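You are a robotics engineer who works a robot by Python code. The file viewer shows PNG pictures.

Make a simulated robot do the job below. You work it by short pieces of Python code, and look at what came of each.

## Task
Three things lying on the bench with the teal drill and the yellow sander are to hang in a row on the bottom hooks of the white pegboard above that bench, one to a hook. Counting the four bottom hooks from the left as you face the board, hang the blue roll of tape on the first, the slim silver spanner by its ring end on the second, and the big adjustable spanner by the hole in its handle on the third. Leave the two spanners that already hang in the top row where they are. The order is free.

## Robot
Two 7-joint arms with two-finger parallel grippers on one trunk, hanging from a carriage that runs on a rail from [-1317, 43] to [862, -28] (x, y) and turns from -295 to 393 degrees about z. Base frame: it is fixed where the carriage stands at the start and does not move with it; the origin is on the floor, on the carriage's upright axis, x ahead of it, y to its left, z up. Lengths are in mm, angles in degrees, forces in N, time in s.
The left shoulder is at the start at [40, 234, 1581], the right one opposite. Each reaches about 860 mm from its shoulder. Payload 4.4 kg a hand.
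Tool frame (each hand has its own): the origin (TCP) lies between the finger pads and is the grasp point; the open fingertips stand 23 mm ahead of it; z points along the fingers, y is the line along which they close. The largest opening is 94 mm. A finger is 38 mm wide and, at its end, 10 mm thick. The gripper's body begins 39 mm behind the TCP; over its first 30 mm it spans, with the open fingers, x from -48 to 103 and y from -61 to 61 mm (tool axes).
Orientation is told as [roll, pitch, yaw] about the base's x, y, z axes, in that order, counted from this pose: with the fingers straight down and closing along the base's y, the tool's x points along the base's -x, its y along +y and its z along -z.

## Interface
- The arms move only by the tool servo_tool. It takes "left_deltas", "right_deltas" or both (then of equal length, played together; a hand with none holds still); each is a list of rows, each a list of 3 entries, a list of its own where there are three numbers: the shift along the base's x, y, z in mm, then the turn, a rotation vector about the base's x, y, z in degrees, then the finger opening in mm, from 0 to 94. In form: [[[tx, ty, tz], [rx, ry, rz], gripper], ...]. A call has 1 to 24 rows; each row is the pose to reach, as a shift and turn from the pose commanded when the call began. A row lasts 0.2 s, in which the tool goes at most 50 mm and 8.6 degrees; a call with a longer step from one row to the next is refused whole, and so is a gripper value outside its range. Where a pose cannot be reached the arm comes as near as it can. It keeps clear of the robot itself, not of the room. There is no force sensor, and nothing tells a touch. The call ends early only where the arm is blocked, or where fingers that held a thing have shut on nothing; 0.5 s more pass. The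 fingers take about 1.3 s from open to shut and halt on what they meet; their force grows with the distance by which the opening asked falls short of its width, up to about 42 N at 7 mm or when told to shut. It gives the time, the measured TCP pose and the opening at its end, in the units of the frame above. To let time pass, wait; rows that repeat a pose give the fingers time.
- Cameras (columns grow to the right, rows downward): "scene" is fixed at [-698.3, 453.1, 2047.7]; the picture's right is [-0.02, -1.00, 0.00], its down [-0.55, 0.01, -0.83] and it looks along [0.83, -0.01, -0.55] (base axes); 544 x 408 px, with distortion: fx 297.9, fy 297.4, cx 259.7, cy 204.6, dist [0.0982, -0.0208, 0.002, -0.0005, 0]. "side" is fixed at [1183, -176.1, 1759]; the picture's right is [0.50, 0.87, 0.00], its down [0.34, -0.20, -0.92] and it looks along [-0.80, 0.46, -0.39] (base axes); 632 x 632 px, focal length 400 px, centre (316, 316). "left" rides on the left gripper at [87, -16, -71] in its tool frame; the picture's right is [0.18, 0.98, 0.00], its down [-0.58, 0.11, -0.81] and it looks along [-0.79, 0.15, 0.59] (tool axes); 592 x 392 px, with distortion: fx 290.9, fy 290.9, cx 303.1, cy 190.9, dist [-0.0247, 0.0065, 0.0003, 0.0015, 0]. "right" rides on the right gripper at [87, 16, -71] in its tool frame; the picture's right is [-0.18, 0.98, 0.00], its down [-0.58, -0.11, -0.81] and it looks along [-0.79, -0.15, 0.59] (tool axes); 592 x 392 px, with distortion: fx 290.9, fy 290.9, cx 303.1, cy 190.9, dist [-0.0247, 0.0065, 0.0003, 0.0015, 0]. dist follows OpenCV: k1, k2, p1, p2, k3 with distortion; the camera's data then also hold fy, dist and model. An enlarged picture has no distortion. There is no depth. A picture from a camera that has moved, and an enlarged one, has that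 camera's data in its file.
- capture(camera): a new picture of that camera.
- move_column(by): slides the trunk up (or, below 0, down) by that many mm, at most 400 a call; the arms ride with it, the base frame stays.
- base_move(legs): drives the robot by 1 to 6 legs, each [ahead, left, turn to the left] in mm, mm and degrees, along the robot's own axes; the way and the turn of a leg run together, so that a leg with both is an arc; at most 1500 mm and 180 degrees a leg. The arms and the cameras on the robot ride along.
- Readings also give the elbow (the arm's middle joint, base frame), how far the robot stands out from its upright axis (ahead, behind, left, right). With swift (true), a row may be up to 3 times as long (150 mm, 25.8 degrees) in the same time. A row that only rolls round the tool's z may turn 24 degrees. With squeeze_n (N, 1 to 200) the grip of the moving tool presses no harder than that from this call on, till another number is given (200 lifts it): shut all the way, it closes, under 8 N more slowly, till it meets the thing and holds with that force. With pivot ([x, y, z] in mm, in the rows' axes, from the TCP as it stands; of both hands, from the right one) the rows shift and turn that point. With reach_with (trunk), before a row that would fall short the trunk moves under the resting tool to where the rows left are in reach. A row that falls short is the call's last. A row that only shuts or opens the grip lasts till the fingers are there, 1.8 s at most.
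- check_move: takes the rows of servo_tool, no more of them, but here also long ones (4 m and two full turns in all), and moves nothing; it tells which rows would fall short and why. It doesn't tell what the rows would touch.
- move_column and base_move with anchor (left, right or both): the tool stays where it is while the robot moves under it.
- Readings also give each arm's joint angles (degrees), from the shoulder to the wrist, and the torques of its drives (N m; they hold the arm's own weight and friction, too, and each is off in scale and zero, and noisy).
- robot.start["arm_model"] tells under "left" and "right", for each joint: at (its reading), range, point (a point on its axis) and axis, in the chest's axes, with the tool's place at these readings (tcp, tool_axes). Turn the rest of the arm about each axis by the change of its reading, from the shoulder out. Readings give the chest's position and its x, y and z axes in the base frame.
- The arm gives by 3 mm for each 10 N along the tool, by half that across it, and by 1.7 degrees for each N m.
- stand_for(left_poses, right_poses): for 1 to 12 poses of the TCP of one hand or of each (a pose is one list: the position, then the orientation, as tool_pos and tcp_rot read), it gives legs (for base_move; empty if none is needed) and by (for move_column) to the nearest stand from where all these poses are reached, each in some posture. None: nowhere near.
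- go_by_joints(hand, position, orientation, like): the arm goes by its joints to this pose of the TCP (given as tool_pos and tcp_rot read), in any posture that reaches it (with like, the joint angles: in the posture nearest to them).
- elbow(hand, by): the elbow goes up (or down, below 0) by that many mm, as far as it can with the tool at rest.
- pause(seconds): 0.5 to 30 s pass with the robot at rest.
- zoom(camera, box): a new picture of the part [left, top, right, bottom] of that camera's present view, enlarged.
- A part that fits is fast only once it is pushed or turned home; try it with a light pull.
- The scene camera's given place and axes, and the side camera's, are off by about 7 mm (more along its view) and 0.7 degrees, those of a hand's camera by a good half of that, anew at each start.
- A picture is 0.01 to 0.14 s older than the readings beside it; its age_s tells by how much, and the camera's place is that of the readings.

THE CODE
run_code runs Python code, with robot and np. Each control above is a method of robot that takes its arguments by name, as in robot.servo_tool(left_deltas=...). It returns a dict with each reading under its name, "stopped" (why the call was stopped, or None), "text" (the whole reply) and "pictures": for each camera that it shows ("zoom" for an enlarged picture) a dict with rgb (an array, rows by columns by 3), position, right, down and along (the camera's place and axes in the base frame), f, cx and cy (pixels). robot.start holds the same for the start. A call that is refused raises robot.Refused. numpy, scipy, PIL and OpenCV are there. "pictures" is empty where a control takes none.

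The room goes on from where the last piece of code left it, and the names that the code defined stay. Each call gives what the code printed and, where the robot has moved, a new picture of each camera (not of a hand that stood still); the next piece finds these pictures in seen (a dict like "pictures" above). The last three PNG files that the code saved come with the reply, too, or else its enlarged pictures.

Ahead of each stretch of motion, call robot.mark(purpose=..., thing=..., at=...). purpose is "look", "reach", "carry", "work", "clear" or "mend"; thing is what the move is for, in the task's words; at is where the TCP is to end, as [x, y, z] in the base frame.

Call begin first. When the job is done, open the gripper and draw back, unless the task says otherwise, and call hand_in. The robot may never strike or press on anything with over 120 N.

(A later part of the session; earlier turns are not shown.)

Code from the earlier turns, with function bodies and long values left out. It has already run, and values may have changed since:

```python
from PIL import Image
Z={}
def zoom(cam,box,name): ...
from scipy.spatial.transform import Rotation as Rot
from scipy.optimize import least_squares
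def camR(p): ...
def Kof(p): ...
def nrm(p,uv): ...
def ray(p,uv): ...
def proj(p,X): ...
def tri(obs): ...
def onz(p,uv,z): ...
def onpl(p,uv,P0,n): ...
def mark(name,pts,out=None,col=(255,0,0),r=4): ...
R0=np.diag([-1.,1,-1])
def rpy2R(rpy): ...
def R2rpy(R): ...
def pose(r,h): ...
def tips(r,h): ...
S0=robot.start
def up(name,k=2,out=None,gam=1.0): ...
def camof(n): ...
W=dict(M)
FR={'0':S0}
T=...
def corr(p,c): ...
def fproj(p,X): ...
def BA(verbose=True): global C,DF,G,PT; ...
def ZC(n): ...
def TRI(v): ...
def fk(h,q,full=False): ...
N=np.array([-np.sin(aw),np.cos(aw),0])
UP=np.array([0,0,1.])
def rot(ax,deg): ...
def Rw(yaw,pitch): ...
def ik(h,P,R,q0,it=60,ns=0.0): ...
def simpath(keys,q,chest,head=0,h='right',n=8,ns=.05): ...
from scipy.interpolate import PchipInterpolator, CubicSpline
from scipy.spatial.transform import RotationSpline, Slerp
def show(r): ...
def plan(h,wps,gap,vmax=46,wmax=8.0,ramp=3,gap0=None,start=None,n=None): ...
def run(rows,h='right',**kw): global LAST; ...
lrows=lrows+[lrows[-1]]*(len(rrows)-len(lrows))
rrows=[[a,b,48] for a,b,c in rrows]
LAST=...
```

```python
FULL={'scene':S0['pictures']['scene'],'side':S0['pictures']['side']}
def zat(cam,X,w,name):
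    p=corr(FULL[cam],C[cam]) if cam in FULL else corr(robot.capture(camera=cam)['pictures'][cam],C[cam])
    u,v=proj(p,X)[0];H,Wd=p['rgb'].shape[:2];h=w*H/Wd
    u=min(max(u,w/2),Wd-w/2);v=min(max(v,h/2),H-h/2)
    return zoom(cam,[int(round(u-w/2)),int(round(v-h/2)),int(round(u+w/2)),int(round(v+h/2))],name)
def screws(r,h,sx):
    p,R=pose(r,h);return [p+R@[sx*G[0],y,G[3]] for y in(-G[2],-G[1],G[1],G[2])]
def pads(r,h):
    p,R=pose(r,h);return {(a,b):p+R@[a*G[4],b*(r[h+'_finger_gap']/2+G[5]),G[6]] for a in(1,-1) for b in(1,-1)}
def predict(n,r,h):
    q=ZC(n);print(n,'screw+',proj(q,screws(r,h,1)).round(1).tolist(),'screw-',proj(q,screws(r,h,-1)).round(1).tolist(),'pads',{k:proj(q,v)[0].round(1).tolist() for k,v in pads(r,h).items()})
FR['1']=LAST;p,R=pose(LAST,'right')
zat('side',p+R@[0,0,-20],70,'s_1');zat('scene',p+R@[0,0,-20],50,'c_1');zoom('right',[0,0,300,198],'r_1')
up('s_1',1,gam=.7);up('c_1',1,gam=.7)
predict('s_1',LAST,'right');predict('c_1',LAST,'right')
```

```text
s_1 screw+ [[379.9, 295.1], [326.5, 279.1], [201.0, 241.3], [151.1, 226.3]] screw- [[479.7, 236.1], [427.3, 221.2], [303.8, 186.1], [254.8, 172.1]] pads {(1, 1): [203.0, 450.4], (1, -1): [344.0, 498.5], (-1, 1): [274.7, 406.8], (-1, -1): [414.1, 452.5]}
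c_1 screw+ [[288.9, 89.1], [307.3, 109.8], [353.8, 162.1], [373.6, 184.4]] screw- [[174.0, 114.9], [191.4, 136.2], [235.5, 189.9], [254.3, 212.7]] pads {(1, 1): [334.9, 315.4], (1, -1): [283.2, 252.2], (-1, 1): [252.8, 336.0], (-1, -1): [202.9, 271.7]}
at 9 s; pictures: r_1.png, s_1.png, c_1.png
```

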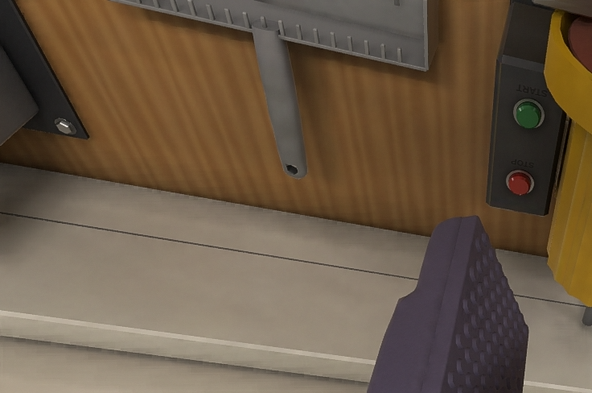

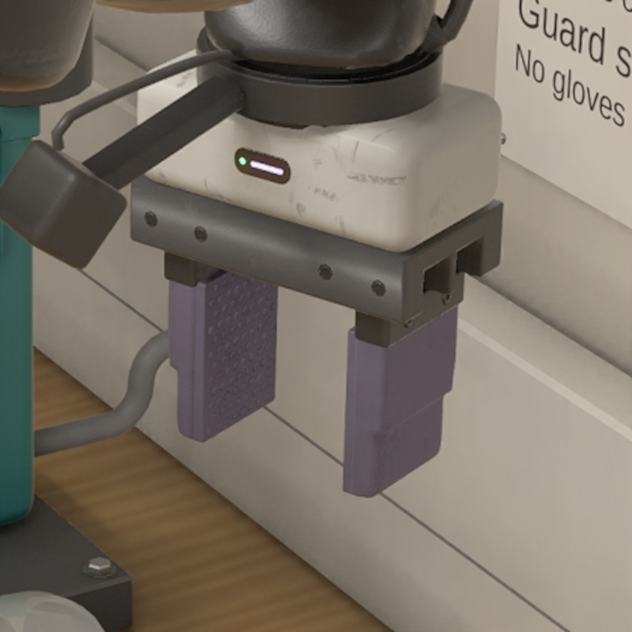

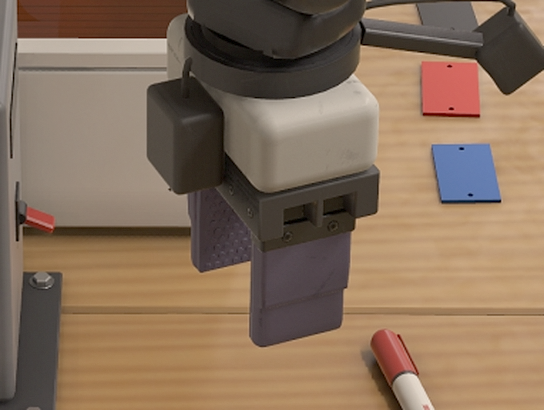

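```python
for i,uv in enumerate([(378.5,288),(325.5,272),(201,233.5),(151,218.5)]): T.append(('s_1','right','1','screw',(1,i),uv))
T+=[('s_1','right','1','pad',(1,1),(203,442)),('s_1','right','1','pad',(1,-1),(343,491)),('c_1','right','1','pad',(-1,-1),(201,272)),('c_1','right','1','screw',(-1,2),(231.5,189.5)),('c_1','right','1','screw',(-1,3),(250,212.5))]
W['green']=[('r_1',(528,114)),('s_drill',(430,415))];W['red']=[('r_1',(518.5,184)),('s_drill',(463.5,402.5))];W['panhole']=[('r_1',(292,169.5)),('s_drill',(604.5,510)),('c_bench',(186,41))]
BA();print(PT['tape_c'],PT['pan_c'],PT['pan_c2'])
Rt=Rw(135,0);g=PT['tape_c']+44.9*Rt[:,1]
rows=plan('right',[([g[0]-10,g[1]+18,1050],Rt),([g[0],g[1],950],Rt)],48)
print(len(rows),robot.check_move(right_deltas=rows)['text'])
run(rows)
FR['2']=LAST;p,R=pose(LAST,'right')
zat('side',p+R@[0,-20,10],110,'s_2');zat('scene',p+R@[0,0,10],56,'c_2');zoom('right',[0,0,592,392],'r_2');up('r_2',2)
predict('s_2',LAST,'right');predict('c_2',LAST,'right')
```

```text
cost 24.885806353814644 G [ 26.29  21.63  39.4  -48.09  18.5    0.94  23.  ]
scene [6.04 1.67 9.29 0.56 0.07 0.3 ]
side [-1.07  1.06 -8.61 -0.18  0.11  0.14]
left [-3.46  0.9   0.73 -0.4  -0.18  0.03]
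right [-2.4   0.21 -0.63 -0.3  -0.27 -0.32]
{('left', '0'): array([-0.07,  0.03, -1.21,  0.04, -0.04,  0.01]), ('right', '0'): array([ 0.24, -0.33,  0.53,  0.01,  0.03,  0.  ]), ('right', '1'): array([ 0.03,  0.35,  0.22, -0.03,  0.02, -0.03])}
[561.49 177.68 883.5 ] [752.14 304.5  860.26] [510.   312.91 859.97]
12 every row is in reach
stopped None t 11.7
  right_tool_pos [531.6, 147.2, 949.1]
  right_tcp_rot [0.3, 0.0, 132.9]
  right_finger_gap 48.3
  right_joint angles [32.8, 67.8, -117.6, 82.7, 32.8, -13.2, 24.7]
  right_joint torques [4.52, 15.3, 1.18, 0.67, 0.02, -0.11, 0.05]
  right_elbow [568.9, 114.5, 1432.5]
  robot x, y, heading [-1.5, 0.9, 89.6]
  chest position [-0.5, -0.3, 1582.5]
s_2 screw+ [[342.6, 275.4], [301.6, 265.1], [203.4, 240.5], [163.7, 230.5]] screw- [[379.9, 180.7], [340.6, 171.4], [246.5, 148.9], [208.5, 139.8]] pads {(1, 1): [206.8, 347.0], (1, -1): [316.7, 376.0], (-1, 1): [236.4, 280.6], (-1, -1): [343.2, 307.8]}
c_2 screw+ [[250.8, 71.3], [276.2, 85.7], [339.3, 121.4], [365.8, 136.5]] screw- [[191.4, 113.8], [216.9, 128.7], [280.2, 165.9], [306.9, 181.6]] pads {(1, 1): [323.5, 228.7], (1, -1): [252.1, 186.1], (-1, 1): [282.7, 260.6], (-1, -1): [211.2, 216.9]}
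at 12 s; pictures: scene, right, side, s_2.png, c_2.png, r_2.png
```

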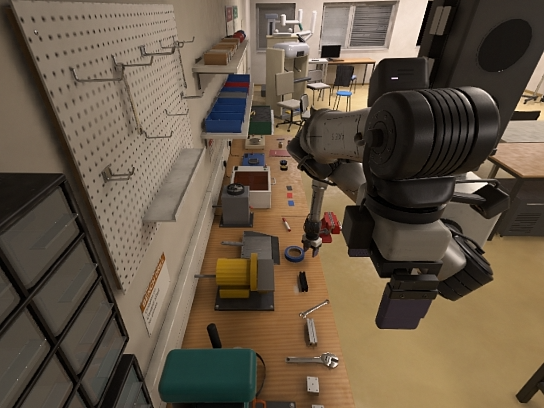

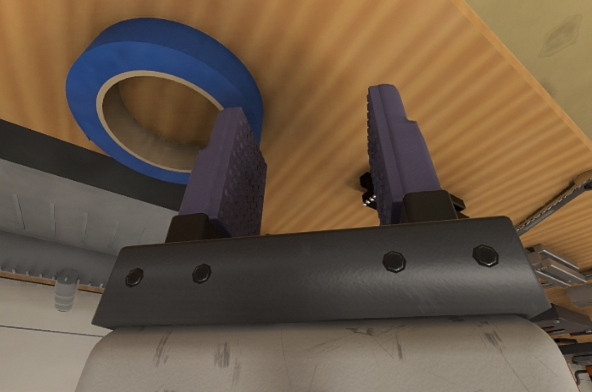

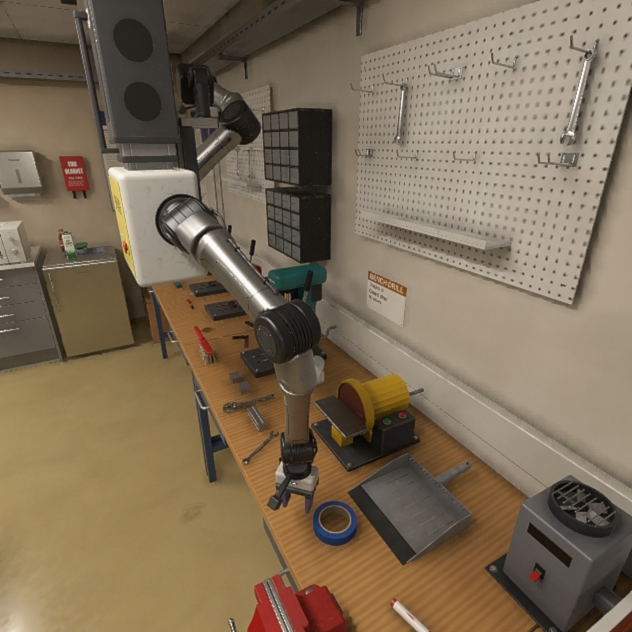

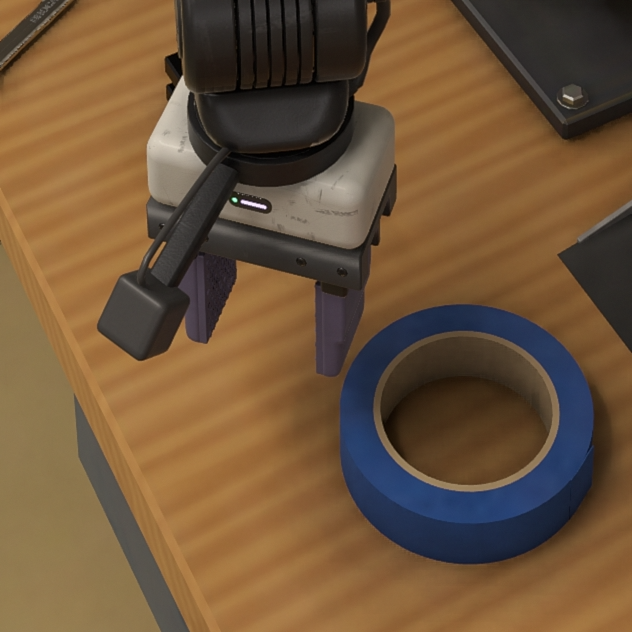

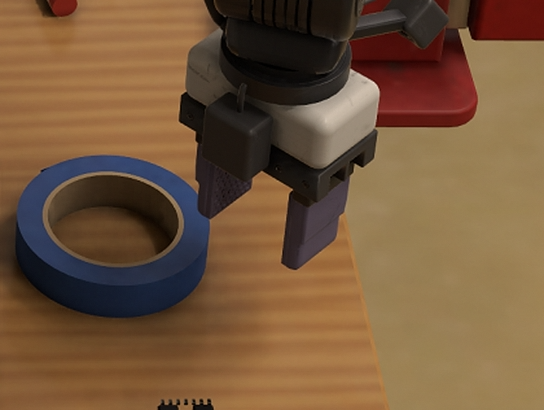

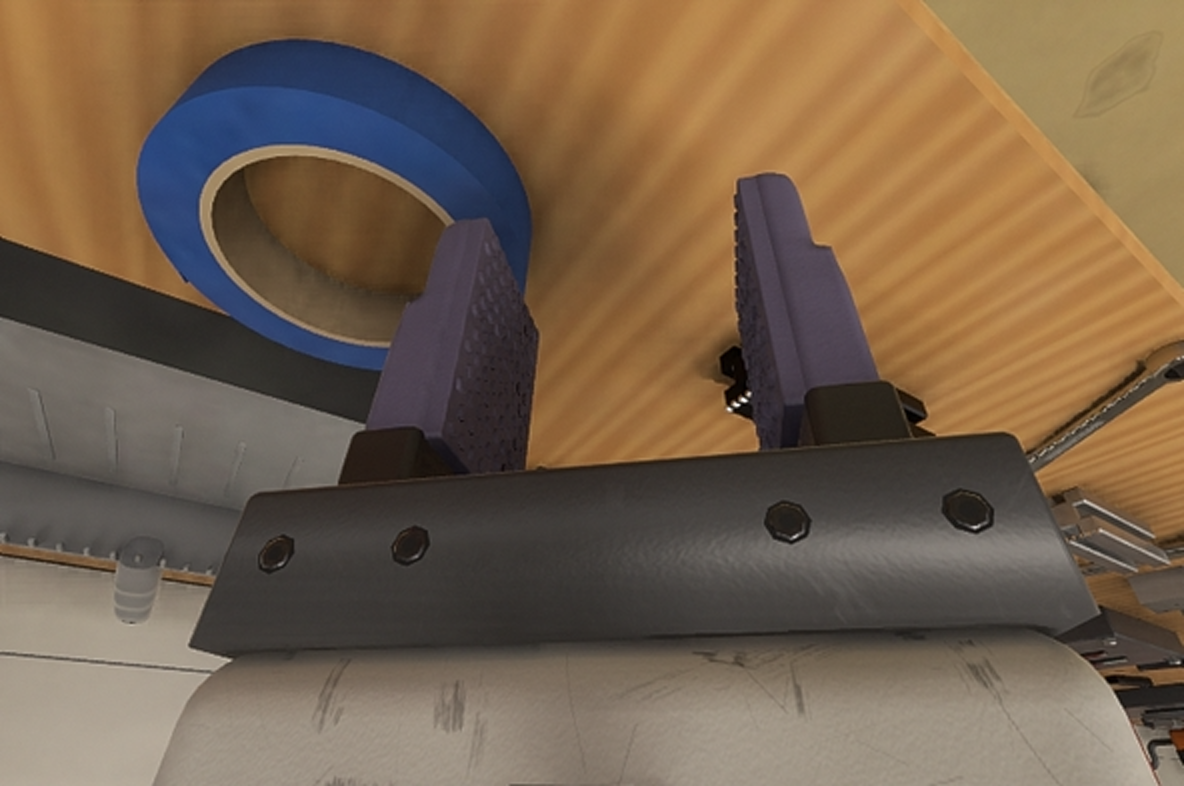

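```python
T+=[('s_2','right','2','screw',(1,0),(342.5,271.5)),('s_2','right','2','screw',(1,1),(301,261)),('s_2','right','2','pad',(1,1),(206.5,343)),('s_2','right','2','pad',(1,-1),(316.5,372.5)),('c_2','right','2','pad',(-1,1),(281.5,262)),('c_2','right','2','pad',(-1,-1),(210,218.5))]
W['tape_c2']=[('s_2',(466,410.5)),('c_2',(113,219))]
W['sander_bolt2']=[('s_2',(573,93)),('s_drill',(349,511))];del W['sander_bolt2']
BA();print(PT['tape_c'],PT['tape_c2'],PT['pan_c'],PT['pan_c2'])
c=PT['tape_c2'];a=np.radians(np.arange(0,360,15))
circ=lambda c,r,dz=0:np.c_[c[0]+r*np.cos(a),c[1]+r*np.sin(a),c[2]+dz+0*a]
mark(ZC('r_2'),np.vstack([circ(c,56.5),circ(c,38),circ(c,56.5,-24)]),'m',r=2);Z['m']={'rgb':np.array(Image.open('m.png'))};up('m',2)
zoom('scene',[140,228,380,408],'c_bench2')
d=np.abs(Z['c_bench2']['rgb'].astype(int)-Z['c_bench']['rgb']).clip(0,85)*3
Image.fromarray(d.astype(np.uint8)).save('d.png')
```

```text
cost 50.261862333590344 G [ 26.26  21.65  39.44 -48.15  18.49   0.96  23.01]
scene [5.83 2.65 8.77 0.6  0.09 0.28]
side [-0.67  0.86 -9.79 -0.21  0.09  0.11]
left [-3.38  0.97  0.58 -0.44 -0.19  0.01]
right [-2.6   0.35 -0.83 -0.34 -0.3  -0.28]
{('left', '0'): array([-0.09,  0.11, -1.11,  0.03, -0.06,  0.02]), ('right', '0'): array([ 0.17, -0.57,  0.71,  0.02,  0.04, -0.  ]), ('right', '1'): array([ 0.41,  0.26, -0.06, -0.02,  0.02, -0.02]), ('right', '2'): array([-0.36,  0.28,  0.17, -0.01, -0.02,  0.01])}
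  big tape_c2 c_2 [15.87  0.55]
[562.52 177.4  883.13] [582.06 215.7  884.89] [753.27 304.32 860.06] [510.94 312.64 859.55]
at 12 s; pictures: m.png, c_bench2.png, d.png
```

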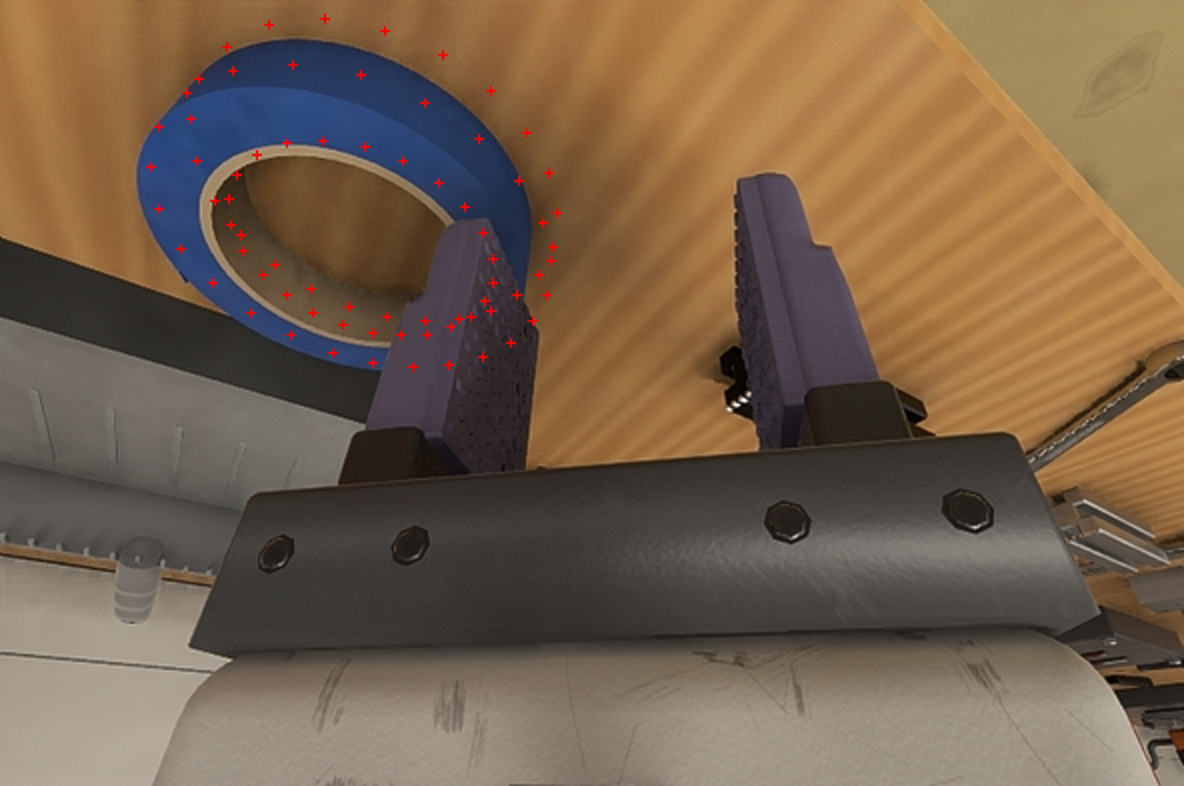

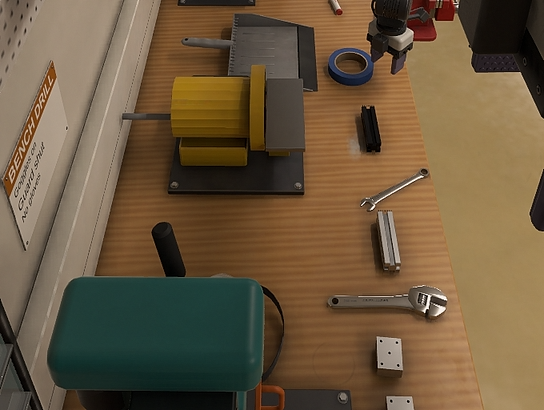

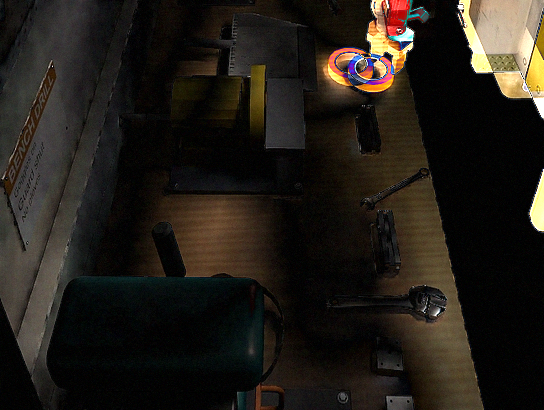

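```python
del W['tape_c2']
def bluec(n):
    im=Z[n]['rgb'].astype(int);m=(im[...,2]>im[...,0]+35)&(im[...,2]>im[...,1]+15);v,u=np.nonzero(m);return u.mean().round(1),v.mean().round(1)
for i in range(3):
    zat('side',c,80,'s_tape2');print(bluec('s_tape2'))
zat('scene',c,50,'c_tape2');zoom('right',[50,0,350,198],'r_tape2');
```

```text
(np.float64(346.9), np.float64(371.8))
(np.float64(346.9), np.float64(371.9))
(np.float64(347.0), np.float64(372.0))
at 12 s; pictures: s_tape2.png, c_tape2.png, r_tape2.png
```

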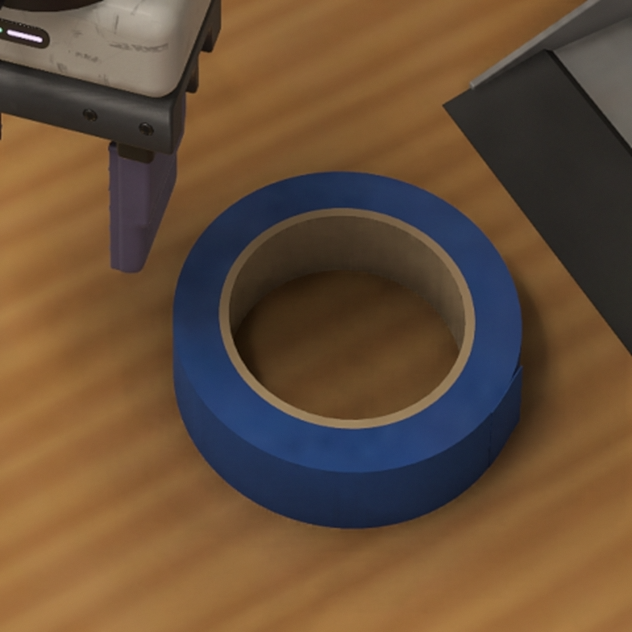

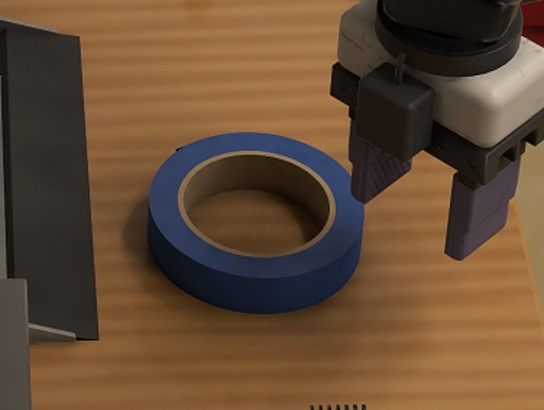

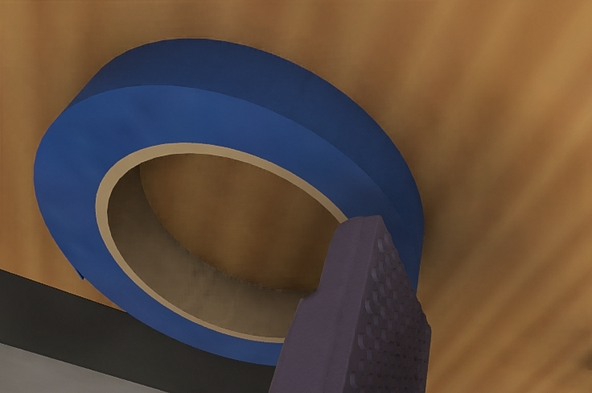

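```python
W['tape_c2']=[('s_tape2',(347.5,317.5)),('c_tape2',(256.5,203.5))]
BA();c=PT['tape_c2'];print(c,PT['tape_c'],PT['pan_c'],PT['pan_c2'])
def fitcirc(q,uvs,z):
    P=np.array([onz(q,uv,z)[:2] for uv in uvs]);s=least_squares(lambda x:np.linalg.norm(P-x[:2],axis=1)-x[2],[*P.mean(0),30]);return s.x,np.abs(s.fun).max()
print(fitcirc(ZC('r_tape2'),[(95,210),(192,142),(340,210),(270,342),(130,158),(140,282),(270,160)],c[2]))
mark(ZC('r_tape2'),np.vstack([circ(c,56.5),circ(c,38),circ(c,56.5,-24)]),'m',r=2);Z['m']={'rgb':np.array(Image.open('m.png'))};up('m',2)
```

```text
cost 26.689258465537772 G [ 26.29  21.65  39.44 -48.15  18.52   0.97  23.01]
scene [6.34 2.65 8.74 0.6  0.06 0.28]
side [-0.68  0.72 -9.81 -0.22  0.09  0.12]
left [-3.41  0.96  0.58 -0.44 -0.17  0.  ]
right [-2.6   0.34 -0.86 -0.34 -0.28 -0.29]
{('left', '0'): array([-0.08,  0.09, -1.11,  0.03, -0.06,  0.02]), ('right', '0'): array([ 0.17, -0.55,  0.73,  0.02,  0.03, -0.  ]), ('right', '1'): array([ 0.4 ,  0.28, -0.07, -0.02,  0.02, -0.02]), ('right', '2'): array([-0.36,  0.28,  0.17, -0.  , -0.02,  0.  ])}
[584.9  224.6  883.13] [562.52 177.4  883.09] [753.26 304.43 859.93] [510.95 312.7  859.48]
(array([585.71, 224.75,  40.99]), np.float64(0.8963286600966214))
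at 12 s; pictures: m.png
```

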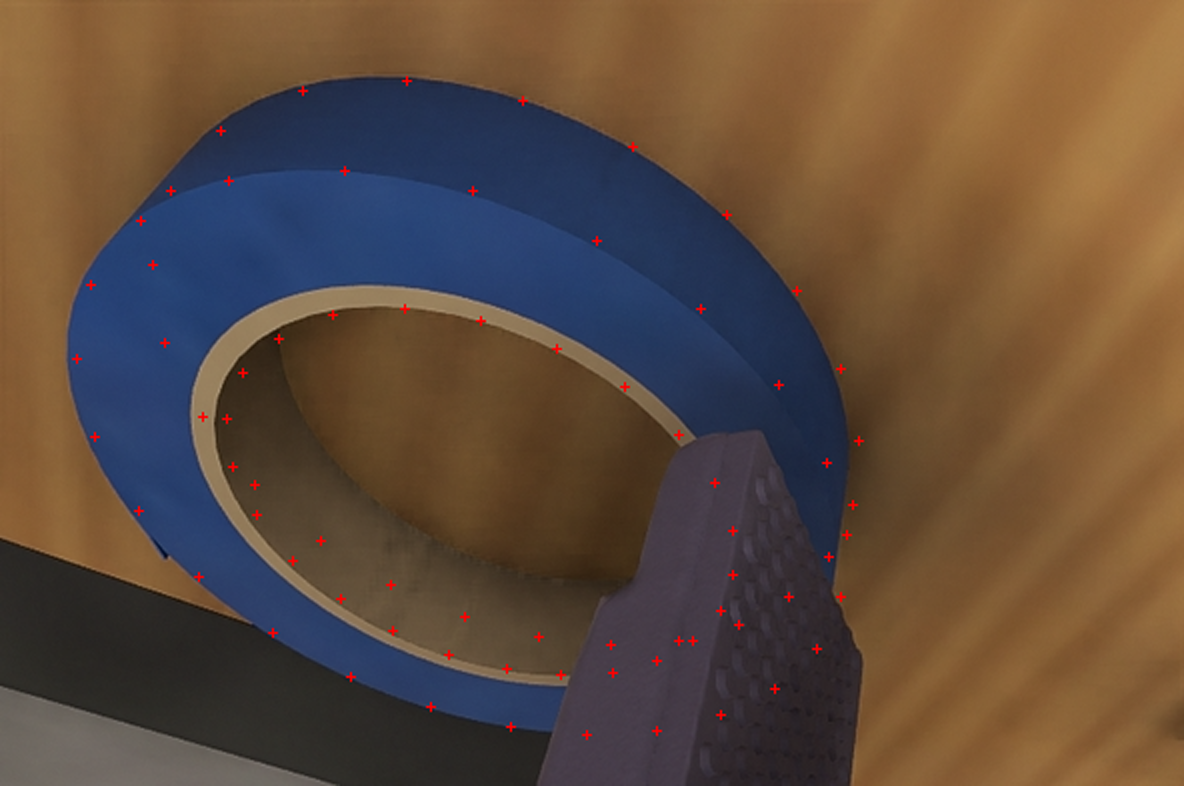

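```python
c=np.array([585.6,224.7,883.1]);g=c+44.9*Rt[:,1]
robot.mark(purpose='reach',thing='blue roll of tape',at=[round(g[0]),round(g[1]),887])
rows=plan('right',[([g[0],g[1],920],Rt)],48,ramp=2)
run(rows)
zoom('right',[50,0,450,265],'r_3');mark(ZC('r_3'),np.vstack([circ(c,56.5),circ(c,38)]),'m',r=2);print(g)
```

```text
stopped None t 12.9
  right_tool_pos [551.2, 194.5, 920.6]
  right_tcp_rot [-0.5, 0.0, 132.8]
  right_finger_gap 48.3
  right_joint angles [43.1, 58.2, -134.1, 69.8, 49.0, -4.4, 19.4]
  right_joint torques [7.49, 12.67, 0.54, -0.72, -0.05, -0.12, 0.02]
  right_elbow [540.7, 170.7, 1408.6]
  robot x, y, heading [-1.5, 0.9, 89.6]
  chest position [-0.5, -0.3, 1582.5]
[552.76 194.08 883.1 ]
at 13 s; pictures: scene, right, side, r_3.png, m.png
```

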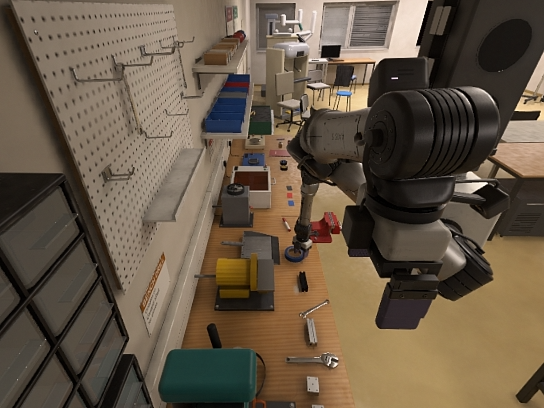

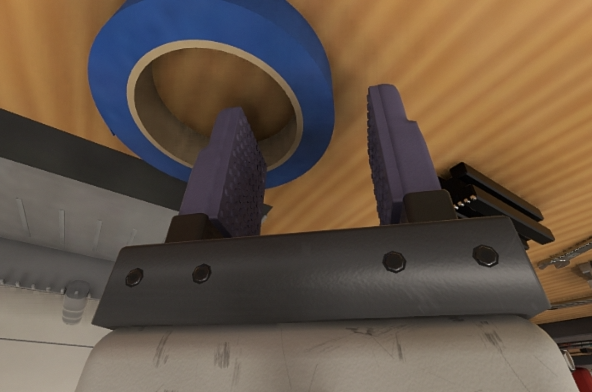

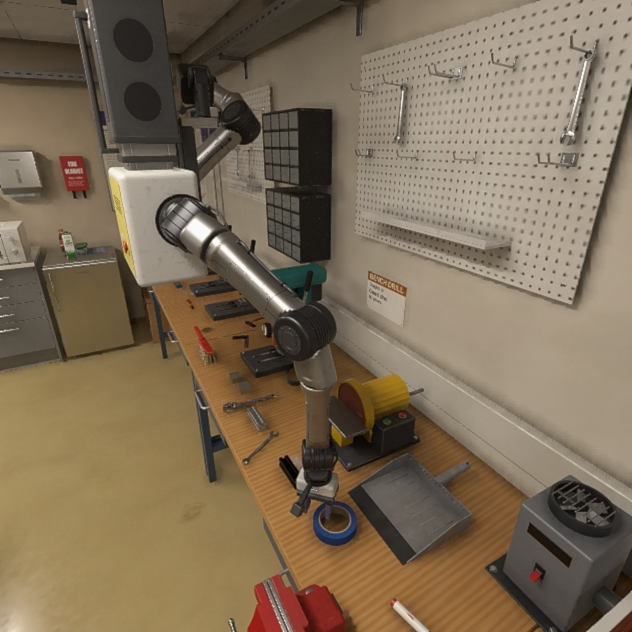

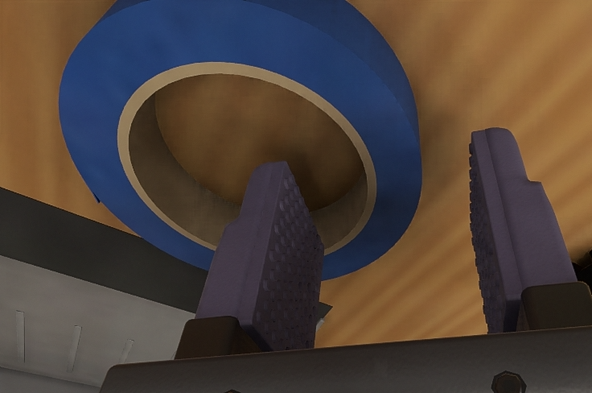

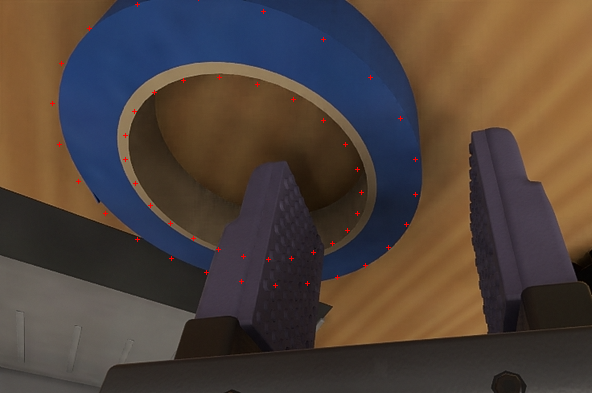

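```python
rows=plan('right',[([g[0],g[1]-1,887],Rt)],48,vmax=25,ramp=2)
rows.append([rows[-1][0],rows[-1][1],0])
run(rows,squeeze_n=30)
FR['4']=LAST;p,R=pose(LAST,'right')
zat('side',p+R@[0,-20,0],110,'s_4');zat('scene',p+R@[0,-10,0],56,'c_4');zoom('right',[0,0,592,392],'r_4')
predict('s_4',LAST,'right');predict('c_4',LAST,'right')
```

```text
stopped None t 15.3
  right_tool_pos [552.4, 193.6, 887.2]
  right_tcp_rot [0.3, 0.0, 133.2]
  right_finger_gap 21.8
  right_joint angles [41.1, 50.1, -141.7, 59.3, 53.7, 3.4, 23.1]
  right_joint torques [8.38, 12.35, -1.39, -1.12, 0.15, -0.05, 0.01]
  right_elbow [511.6, 184.3, 1374.4]
  robot x, y, heading [-1.5, 0.9, 89.6]
  chest position [-0.5, -0.3, 1582.5]
s_4 screw+ [[342.5, 295.5], [302.0, 285.2], [205.3, 260.6], [166.2, 250.6]] screw- [[372.7, 199.3], [333.9, 189.9], [241.2, 167.3], [203.6, 158.2]] pads {(1, 1): [232.5, 368.1], (1, -1): [283.7, 381.8], (-1, 1): [256.4, 300.3], (-1, -1): [306.2, 313.2]}
c_4 screw+ [[271.6, 94.5], [295.6, 108.8], [355.5, 144.2], [380.6, 159.1]] screw- [[212.7, 137.0], [236.8, 151.8], [296.8, 188.6], [322.1, 204.1]] pads {(1, 1): [324.0, 235.8], (1, -1): [292.0, 215.9], (-1, 1): [283.5, 267.3], (-1, -1): [251.5, 246.9]}
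at 15 s; pictures: scene, right, side, s_4.png, c_4.png, r_4.png
```

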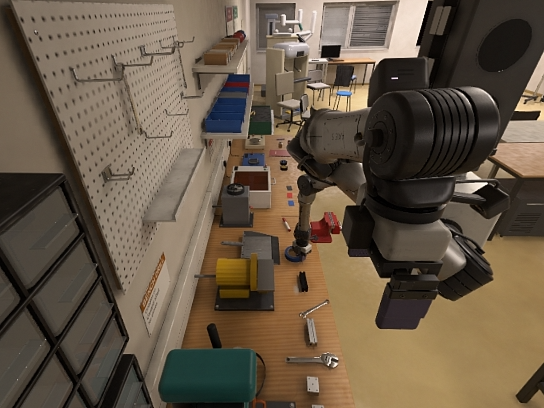

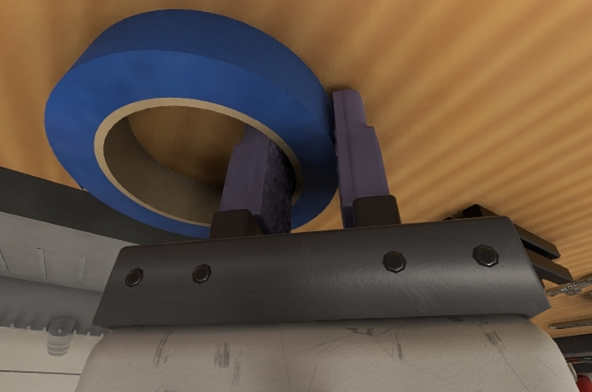

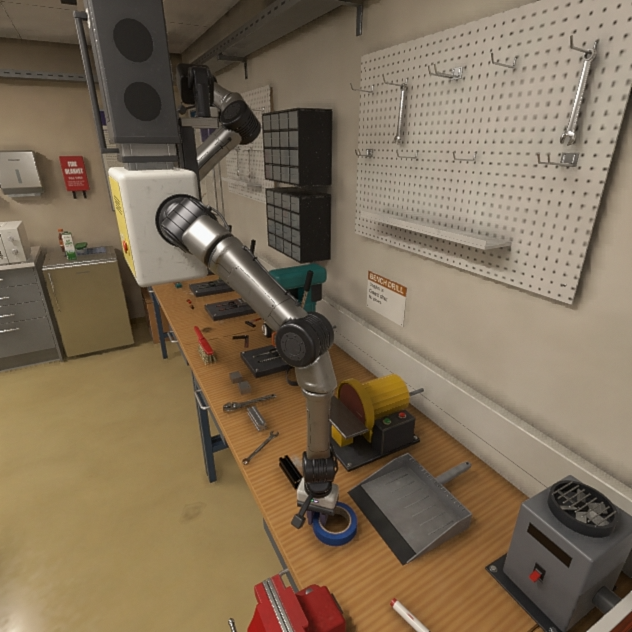

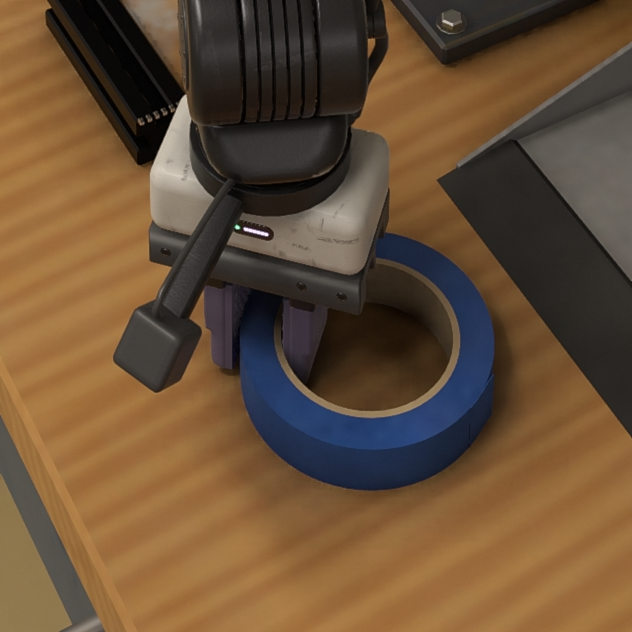

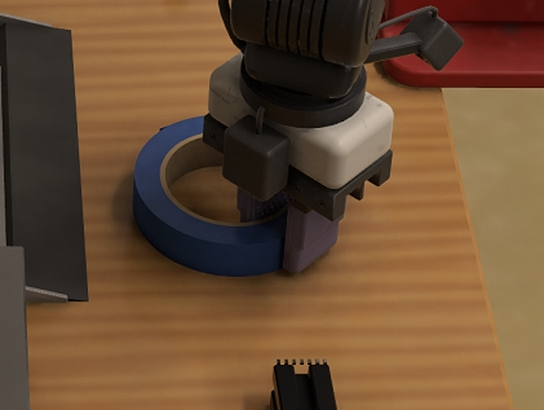

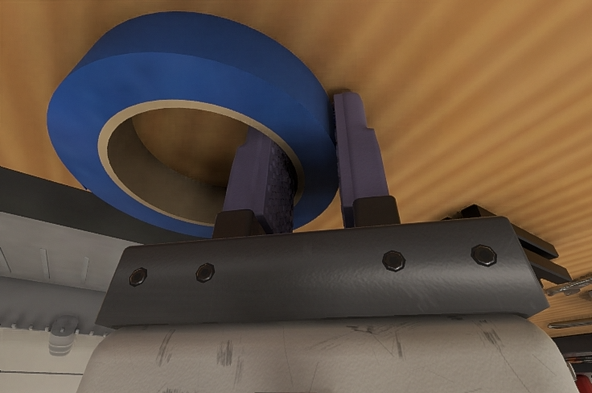

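```python
for i,uv in [(0,(342.5,296.5)),(1,(301.5,286)),(3,(165.5,251.5))]: T.append(('s_4','right','4','screw',(1,i),uv))
T+=[('s_4','right','4','pad',(1,1),(231,369)),('c_4','right','4','pad',(-1,1),(283,269)),('c_4','right','4','screw',(-1,2),(296,190)),('c_4','right','4','screw',(-1,3),(321,205.5))]
BA(False)
for k in['h1a_tip','h1b_tip','h1a_bend','h1b_root','h2_tip','h3_tip']:print(k,PT[k])
h1=(PT['h1a_tip']+PT['h1b_tip'])/2
p,R=pose(LAST,'right')
rows=plan('right',[(p+[-10,5,70],Rw(136,2)),([330,370,1300],Rw(158,45)),([h1[0]+12,635,1670],Rw(180,90))],0,vmax=49.6,ramp=2)
t=robot.check_move(right_deltas=rows[:24])['text'];print(len(rows),t)
if t=='every row is in reach':
    robot.mark(purpose='carry',thing='blue roll of tape',at=[round(h1[0]),738,1643])
    run(rows[:24])
    FR['5']=LAST;p,R=pose(LAST,'right')
    zat('side',p+[0,40,20],90,'s_5');zat('scene',p+[0,30,20],140,'c_5');zoom('right',[0,0,400,265],'r_5')
    predict('s_5',LAST,'right');predict('c_5',LAST,'right')
```

```text
h1a_tip [ -84.4   721.43 1737.41]
h1b_tip [ -62.61  720.44 1737.55]
h1a_bend [ -84.16  729.83 1719.39]
h1b_root [ -61.31  773.38 1717.25]
h2_tip [ 179.49  687.46 1739.48]
h3_tip [ 408.08  680.13 1739.22]
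24 right hand would fall short: row 12, 13, 14, 15, 16, 17 (row 12: joint 4 at its end (1 is at the shoulder); short by 12.0 mm and 1.0 degrees; another posture of the arm reaches the last pose; with reach_with the robot looks for a place from which the rows are in reach)
at 15 s; pictures: scene, side
```

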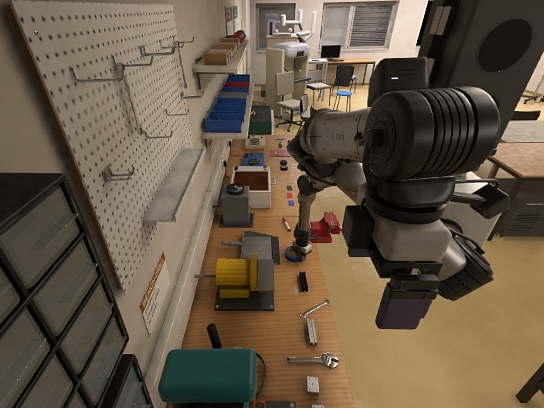

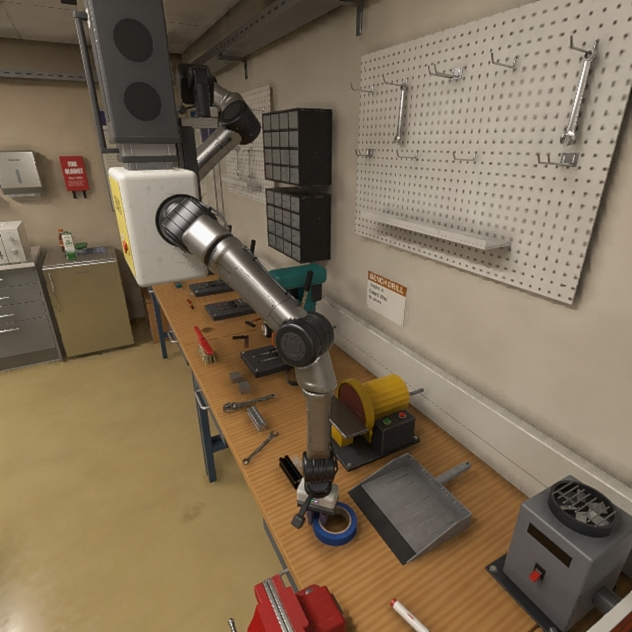

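```python
OBS={'sander':([210,365,855],[440,660,985]),'sander_top':([225,415,855],[410,650,1080]),'drill':([-380,400,855],[-140,730,1310]),'shelf':([20,660,1510],[570,790,1545]),'vise':([680,-100,855],[880,125,1020]),
 'tophooks':([-90,655,1910],[690,790,1960]),'topspanner':([80,735,1750],[120,780,1930]),'board':([-200,762,1400],[800,800,2050]),'cab':([-900,660,1250],[-360,800,1890])}
def boxpts(lo,hi,n=3): return np.array(np.meshgrid(*[np.linspace(a,b,n) for a,b in zip(lo,hi)])).reshape(3,-1).T
HAND=np.vstack([boxpts([-19,-30,-39],[19,30,23]),boxpts([-48,-61,-100],[30,61,-39]),boxpts([65,-5,-100],[112,38,-50]),boxpts([-55,-55,-215],[55,55,-100])])
def clear(rows,load=None,start=None):
    p0,Rs=start or pose(LAST,'right');pts=HAND if load is None else np.vstack([HAND,load]);best={}
    for i,r in enumerate(rows):
        X=p0+r[0]+pts@(Rot.from_rotvec(r[1],degrees=True).as_matrix()@Rs).T
        for k,(lo,hi) in OBS.items():
            d=np.linalg.norm(np.maximum(0,np.maximum(np.array(lo)-X,X-np.array(hi))),axis=1).min()
            if d<best.get(k,(1e9,))[0]: best[k]=(round(d),i+1)
    return {k:v for k,v in best.items() if v[0]<150}
TAPE=np.vstack([circ([0,-45,4],57),circ([0,-45,28],57)])
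p,R=pose(LAST,'right')
rows=plan('right',[(p+[-12,12,70],Rw(136,2)),([335,435,1290],Rw(155,33)),([h1[0]+18,630,1665],Rw(180,90))],0,vmax=49.7,ramp=2)
t=robot.check_move(right_deltas=rows[:24])['text'];cl=clear(rows,TAPE);print(len(rows),t,cl)
if t=='every row is in reach' and min(v[0] for v in cl.values())>35:
    robot.mark(purpose='carry',thing='blue roll of tape',at=[round(h1[0]),738,1641])
    run(rows[:24])
    FR['5']=LAST;p,R=pose(LAST,'right')
    zat('side',p+[0,40,20],90,'s_5');zat('scene',p+[0,30,20],140,'c_5');zoom('right',[0,0,400,265],'r_5')
    predict('s_5',LAST,'right');predict('c_5',LAST,'right')
```

```text
24 every row is in reach {'sander': (85, 4), 'sander_top': (66, 7), 'shelf': (46, 21), 'vise': (50, 1), 'tophooks': (143, 24), 'topspanner': (105, 22), 'board': (102, 24)}
stopped None t 20.8
  right_tool_pos [-55.7, 628.4, 1664.7]
  right_tcp_rot [-90.3, 0.0, 177.8]
  right_finger_gap 21.8
  right_joint angles [105.1, 8.1, -95.0, 93.3, 14.4, -86.0, 3.5]
  right_joint torques [22.47, 2.01, 9.07, -1.64, -1.19, -0.16, -0.02]
  right_elbow [258.0, 400.0, 1676.0]
  robot x, y, heading [-1.5, 0.9, 89.6]
  chest position [-0.5, -0.3, 1582.1]
s_5 screw+ [[192.2, 282.0], [191.9, 321.7], [191.3, 416.5], [191.0, 454.8]] screw- [[139.4, 278.0], [139.4, 316.5], [139.4, 408.5], [139.4, 445.6]] pads {(1, 1): [307.9, 387.9], (1, -1): [309.0, 337.2], (-1, 1): [269.4, 382.9], (-1, -1): [270.3, 333.2]}
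c_5 screw+ [[395.7, 159.1], [398.7, 184.0], [405.5, 241.9], [408.2, 264.7]] screw- [[379.6, 199.7], [382.9, 225.6], [390.6, 285.7], [393.7, 309.3]] pads {(1, 1): [292.8, 234.1], (1, -1): [287.1, 202.2], (-1, 1): [277.6, 264.5], (-1, -1): [271.4, 231.7]}
at 21 s; pictures: scene, right, side, s_5.png, c_5.png, r_5.png
```

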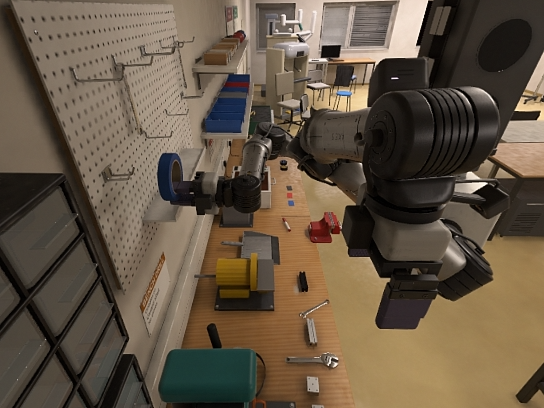

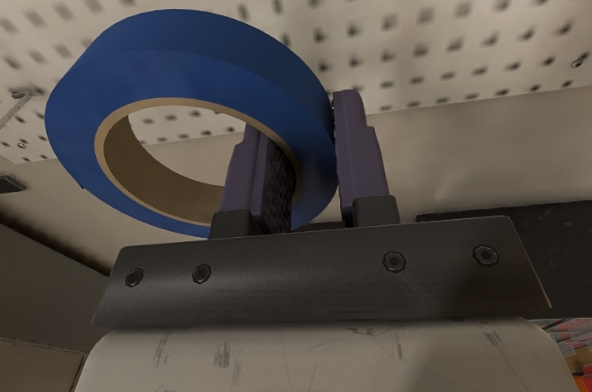

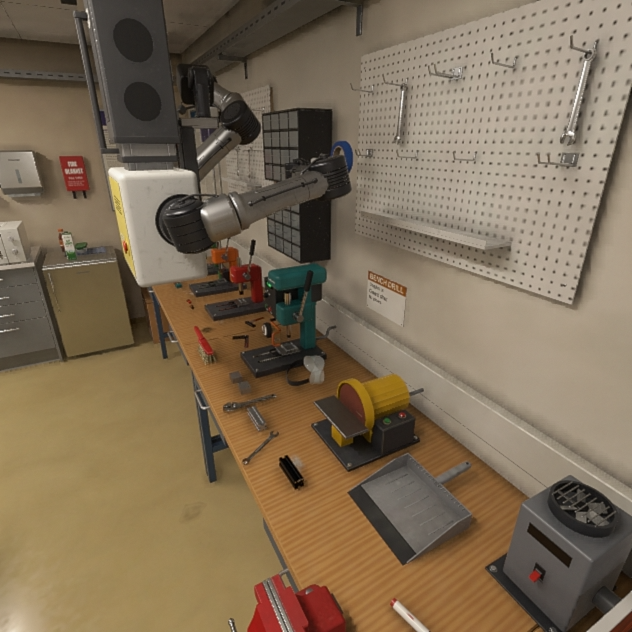

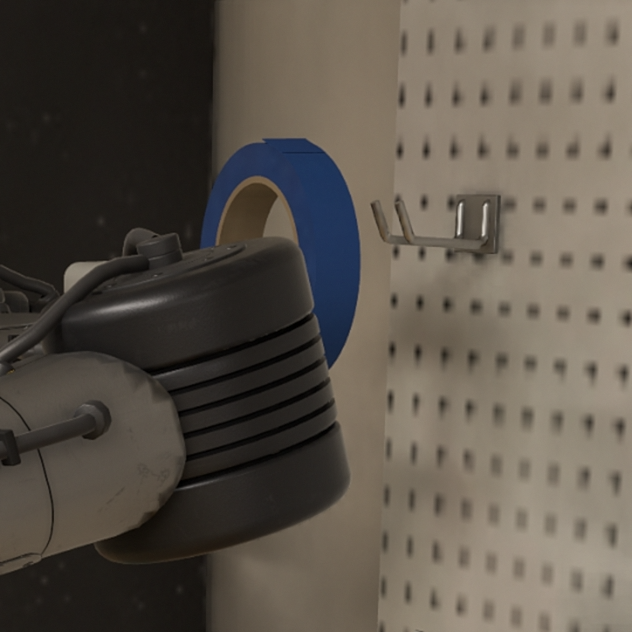

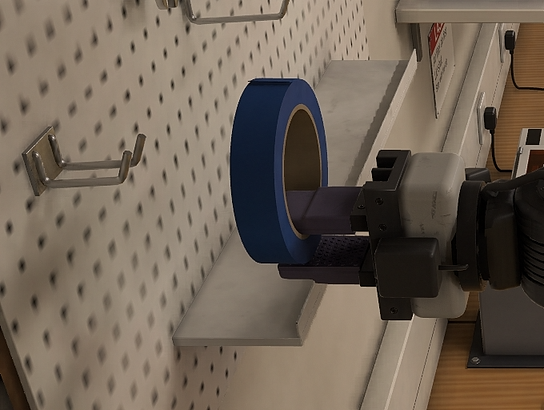

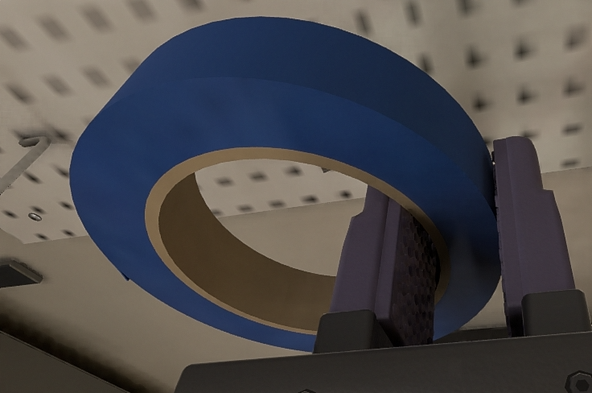

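```python
Rh=Rw(180,90)
def along(P,y,z): return np.array([P[0]+(y-P[1])*N[0]/N[1],y,z])
rows=plan('right',[(along(h1,682,1674),Rh),(along(h1,737,1674),Rh)],0,vmax=28,ramp=2)
print(len(rows),clear(rows,TAPE))
run(rows)
FR['6']=LAST;p,R=pose(LAST,'right')
zat('side',p+[0,10,30],90,'s_6');zat('scene',p+[0,-10,30],120,'c_6');zoom('right',[40,20,340,218],'r_6')
predict('s_6',LAST,'right');predict('c_6',LAST,'right')
print(proj(ZC('r_6'),[PT[k] for k in['h1a_tip','h1b_tip','h1a_bend','h1b_bend']]))
```

```text
6 {'shelf': (88, 6), 'tophooks': (134, 3), 'topspanner': (98, 6), 'board': (0, 6)}
stopped None t 22.3
  right_tool_pos [-73.4, 737.5, 1674.6]
  right_tcp_rot [-89.7, 0.1, 178.1]
  right_finger_gap 21.8
  right_joint angles [102.9, -0.7, -95.1, 63.7, 14.8, -65.6, -1.5]
  right_joint torques [25.51, 2.77, 8.04, -1.76, -1.05, 0.03, -0.06]
  right_elbow [198.9, 405.2, 1661.9]
  robot x, y, heading [-1.5, 0.9, 89.6]
  chest position [-0.6, -0.3, 1582.7]
s_6 screw+ [[248.4, 302.4], [247.0, 340.6], [243.6, 431.8], [242.3, 468.7]] screw- [[192.3, 299.6], [191.2, 336.7], [188.6, 425.3], [187.5, 461.1]] pads {(1, 1): [351.3, 406.6], (1, -1): [353.8, 357.8], (-1, 1): [311.0, 402.6], (-1, -1): [313.2, 354.8]}
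c_6 screw+ [[353.9, 167.3], [360.7, 197.3], [376.5, 267.1], [382.8, 294.5]] screw- [[320.5, 216.6], [328.3, 247.9], [346.2, 320.3], [353.2, 348.6]] pads {(1, 1): [237.5, 259.3], (1, -1): [226.3, 220.9], (-1, 1): [210.1, 296.2], (-1, -1): [197.9, 256.8]}
[[268.58 432.16]
 [205.15 382.25]
 [352.09 391.66]
 [303.77 337.89]]
at 22 s; pictures: scene, right, side, s_6.png, c_6.png, r_6.png
```

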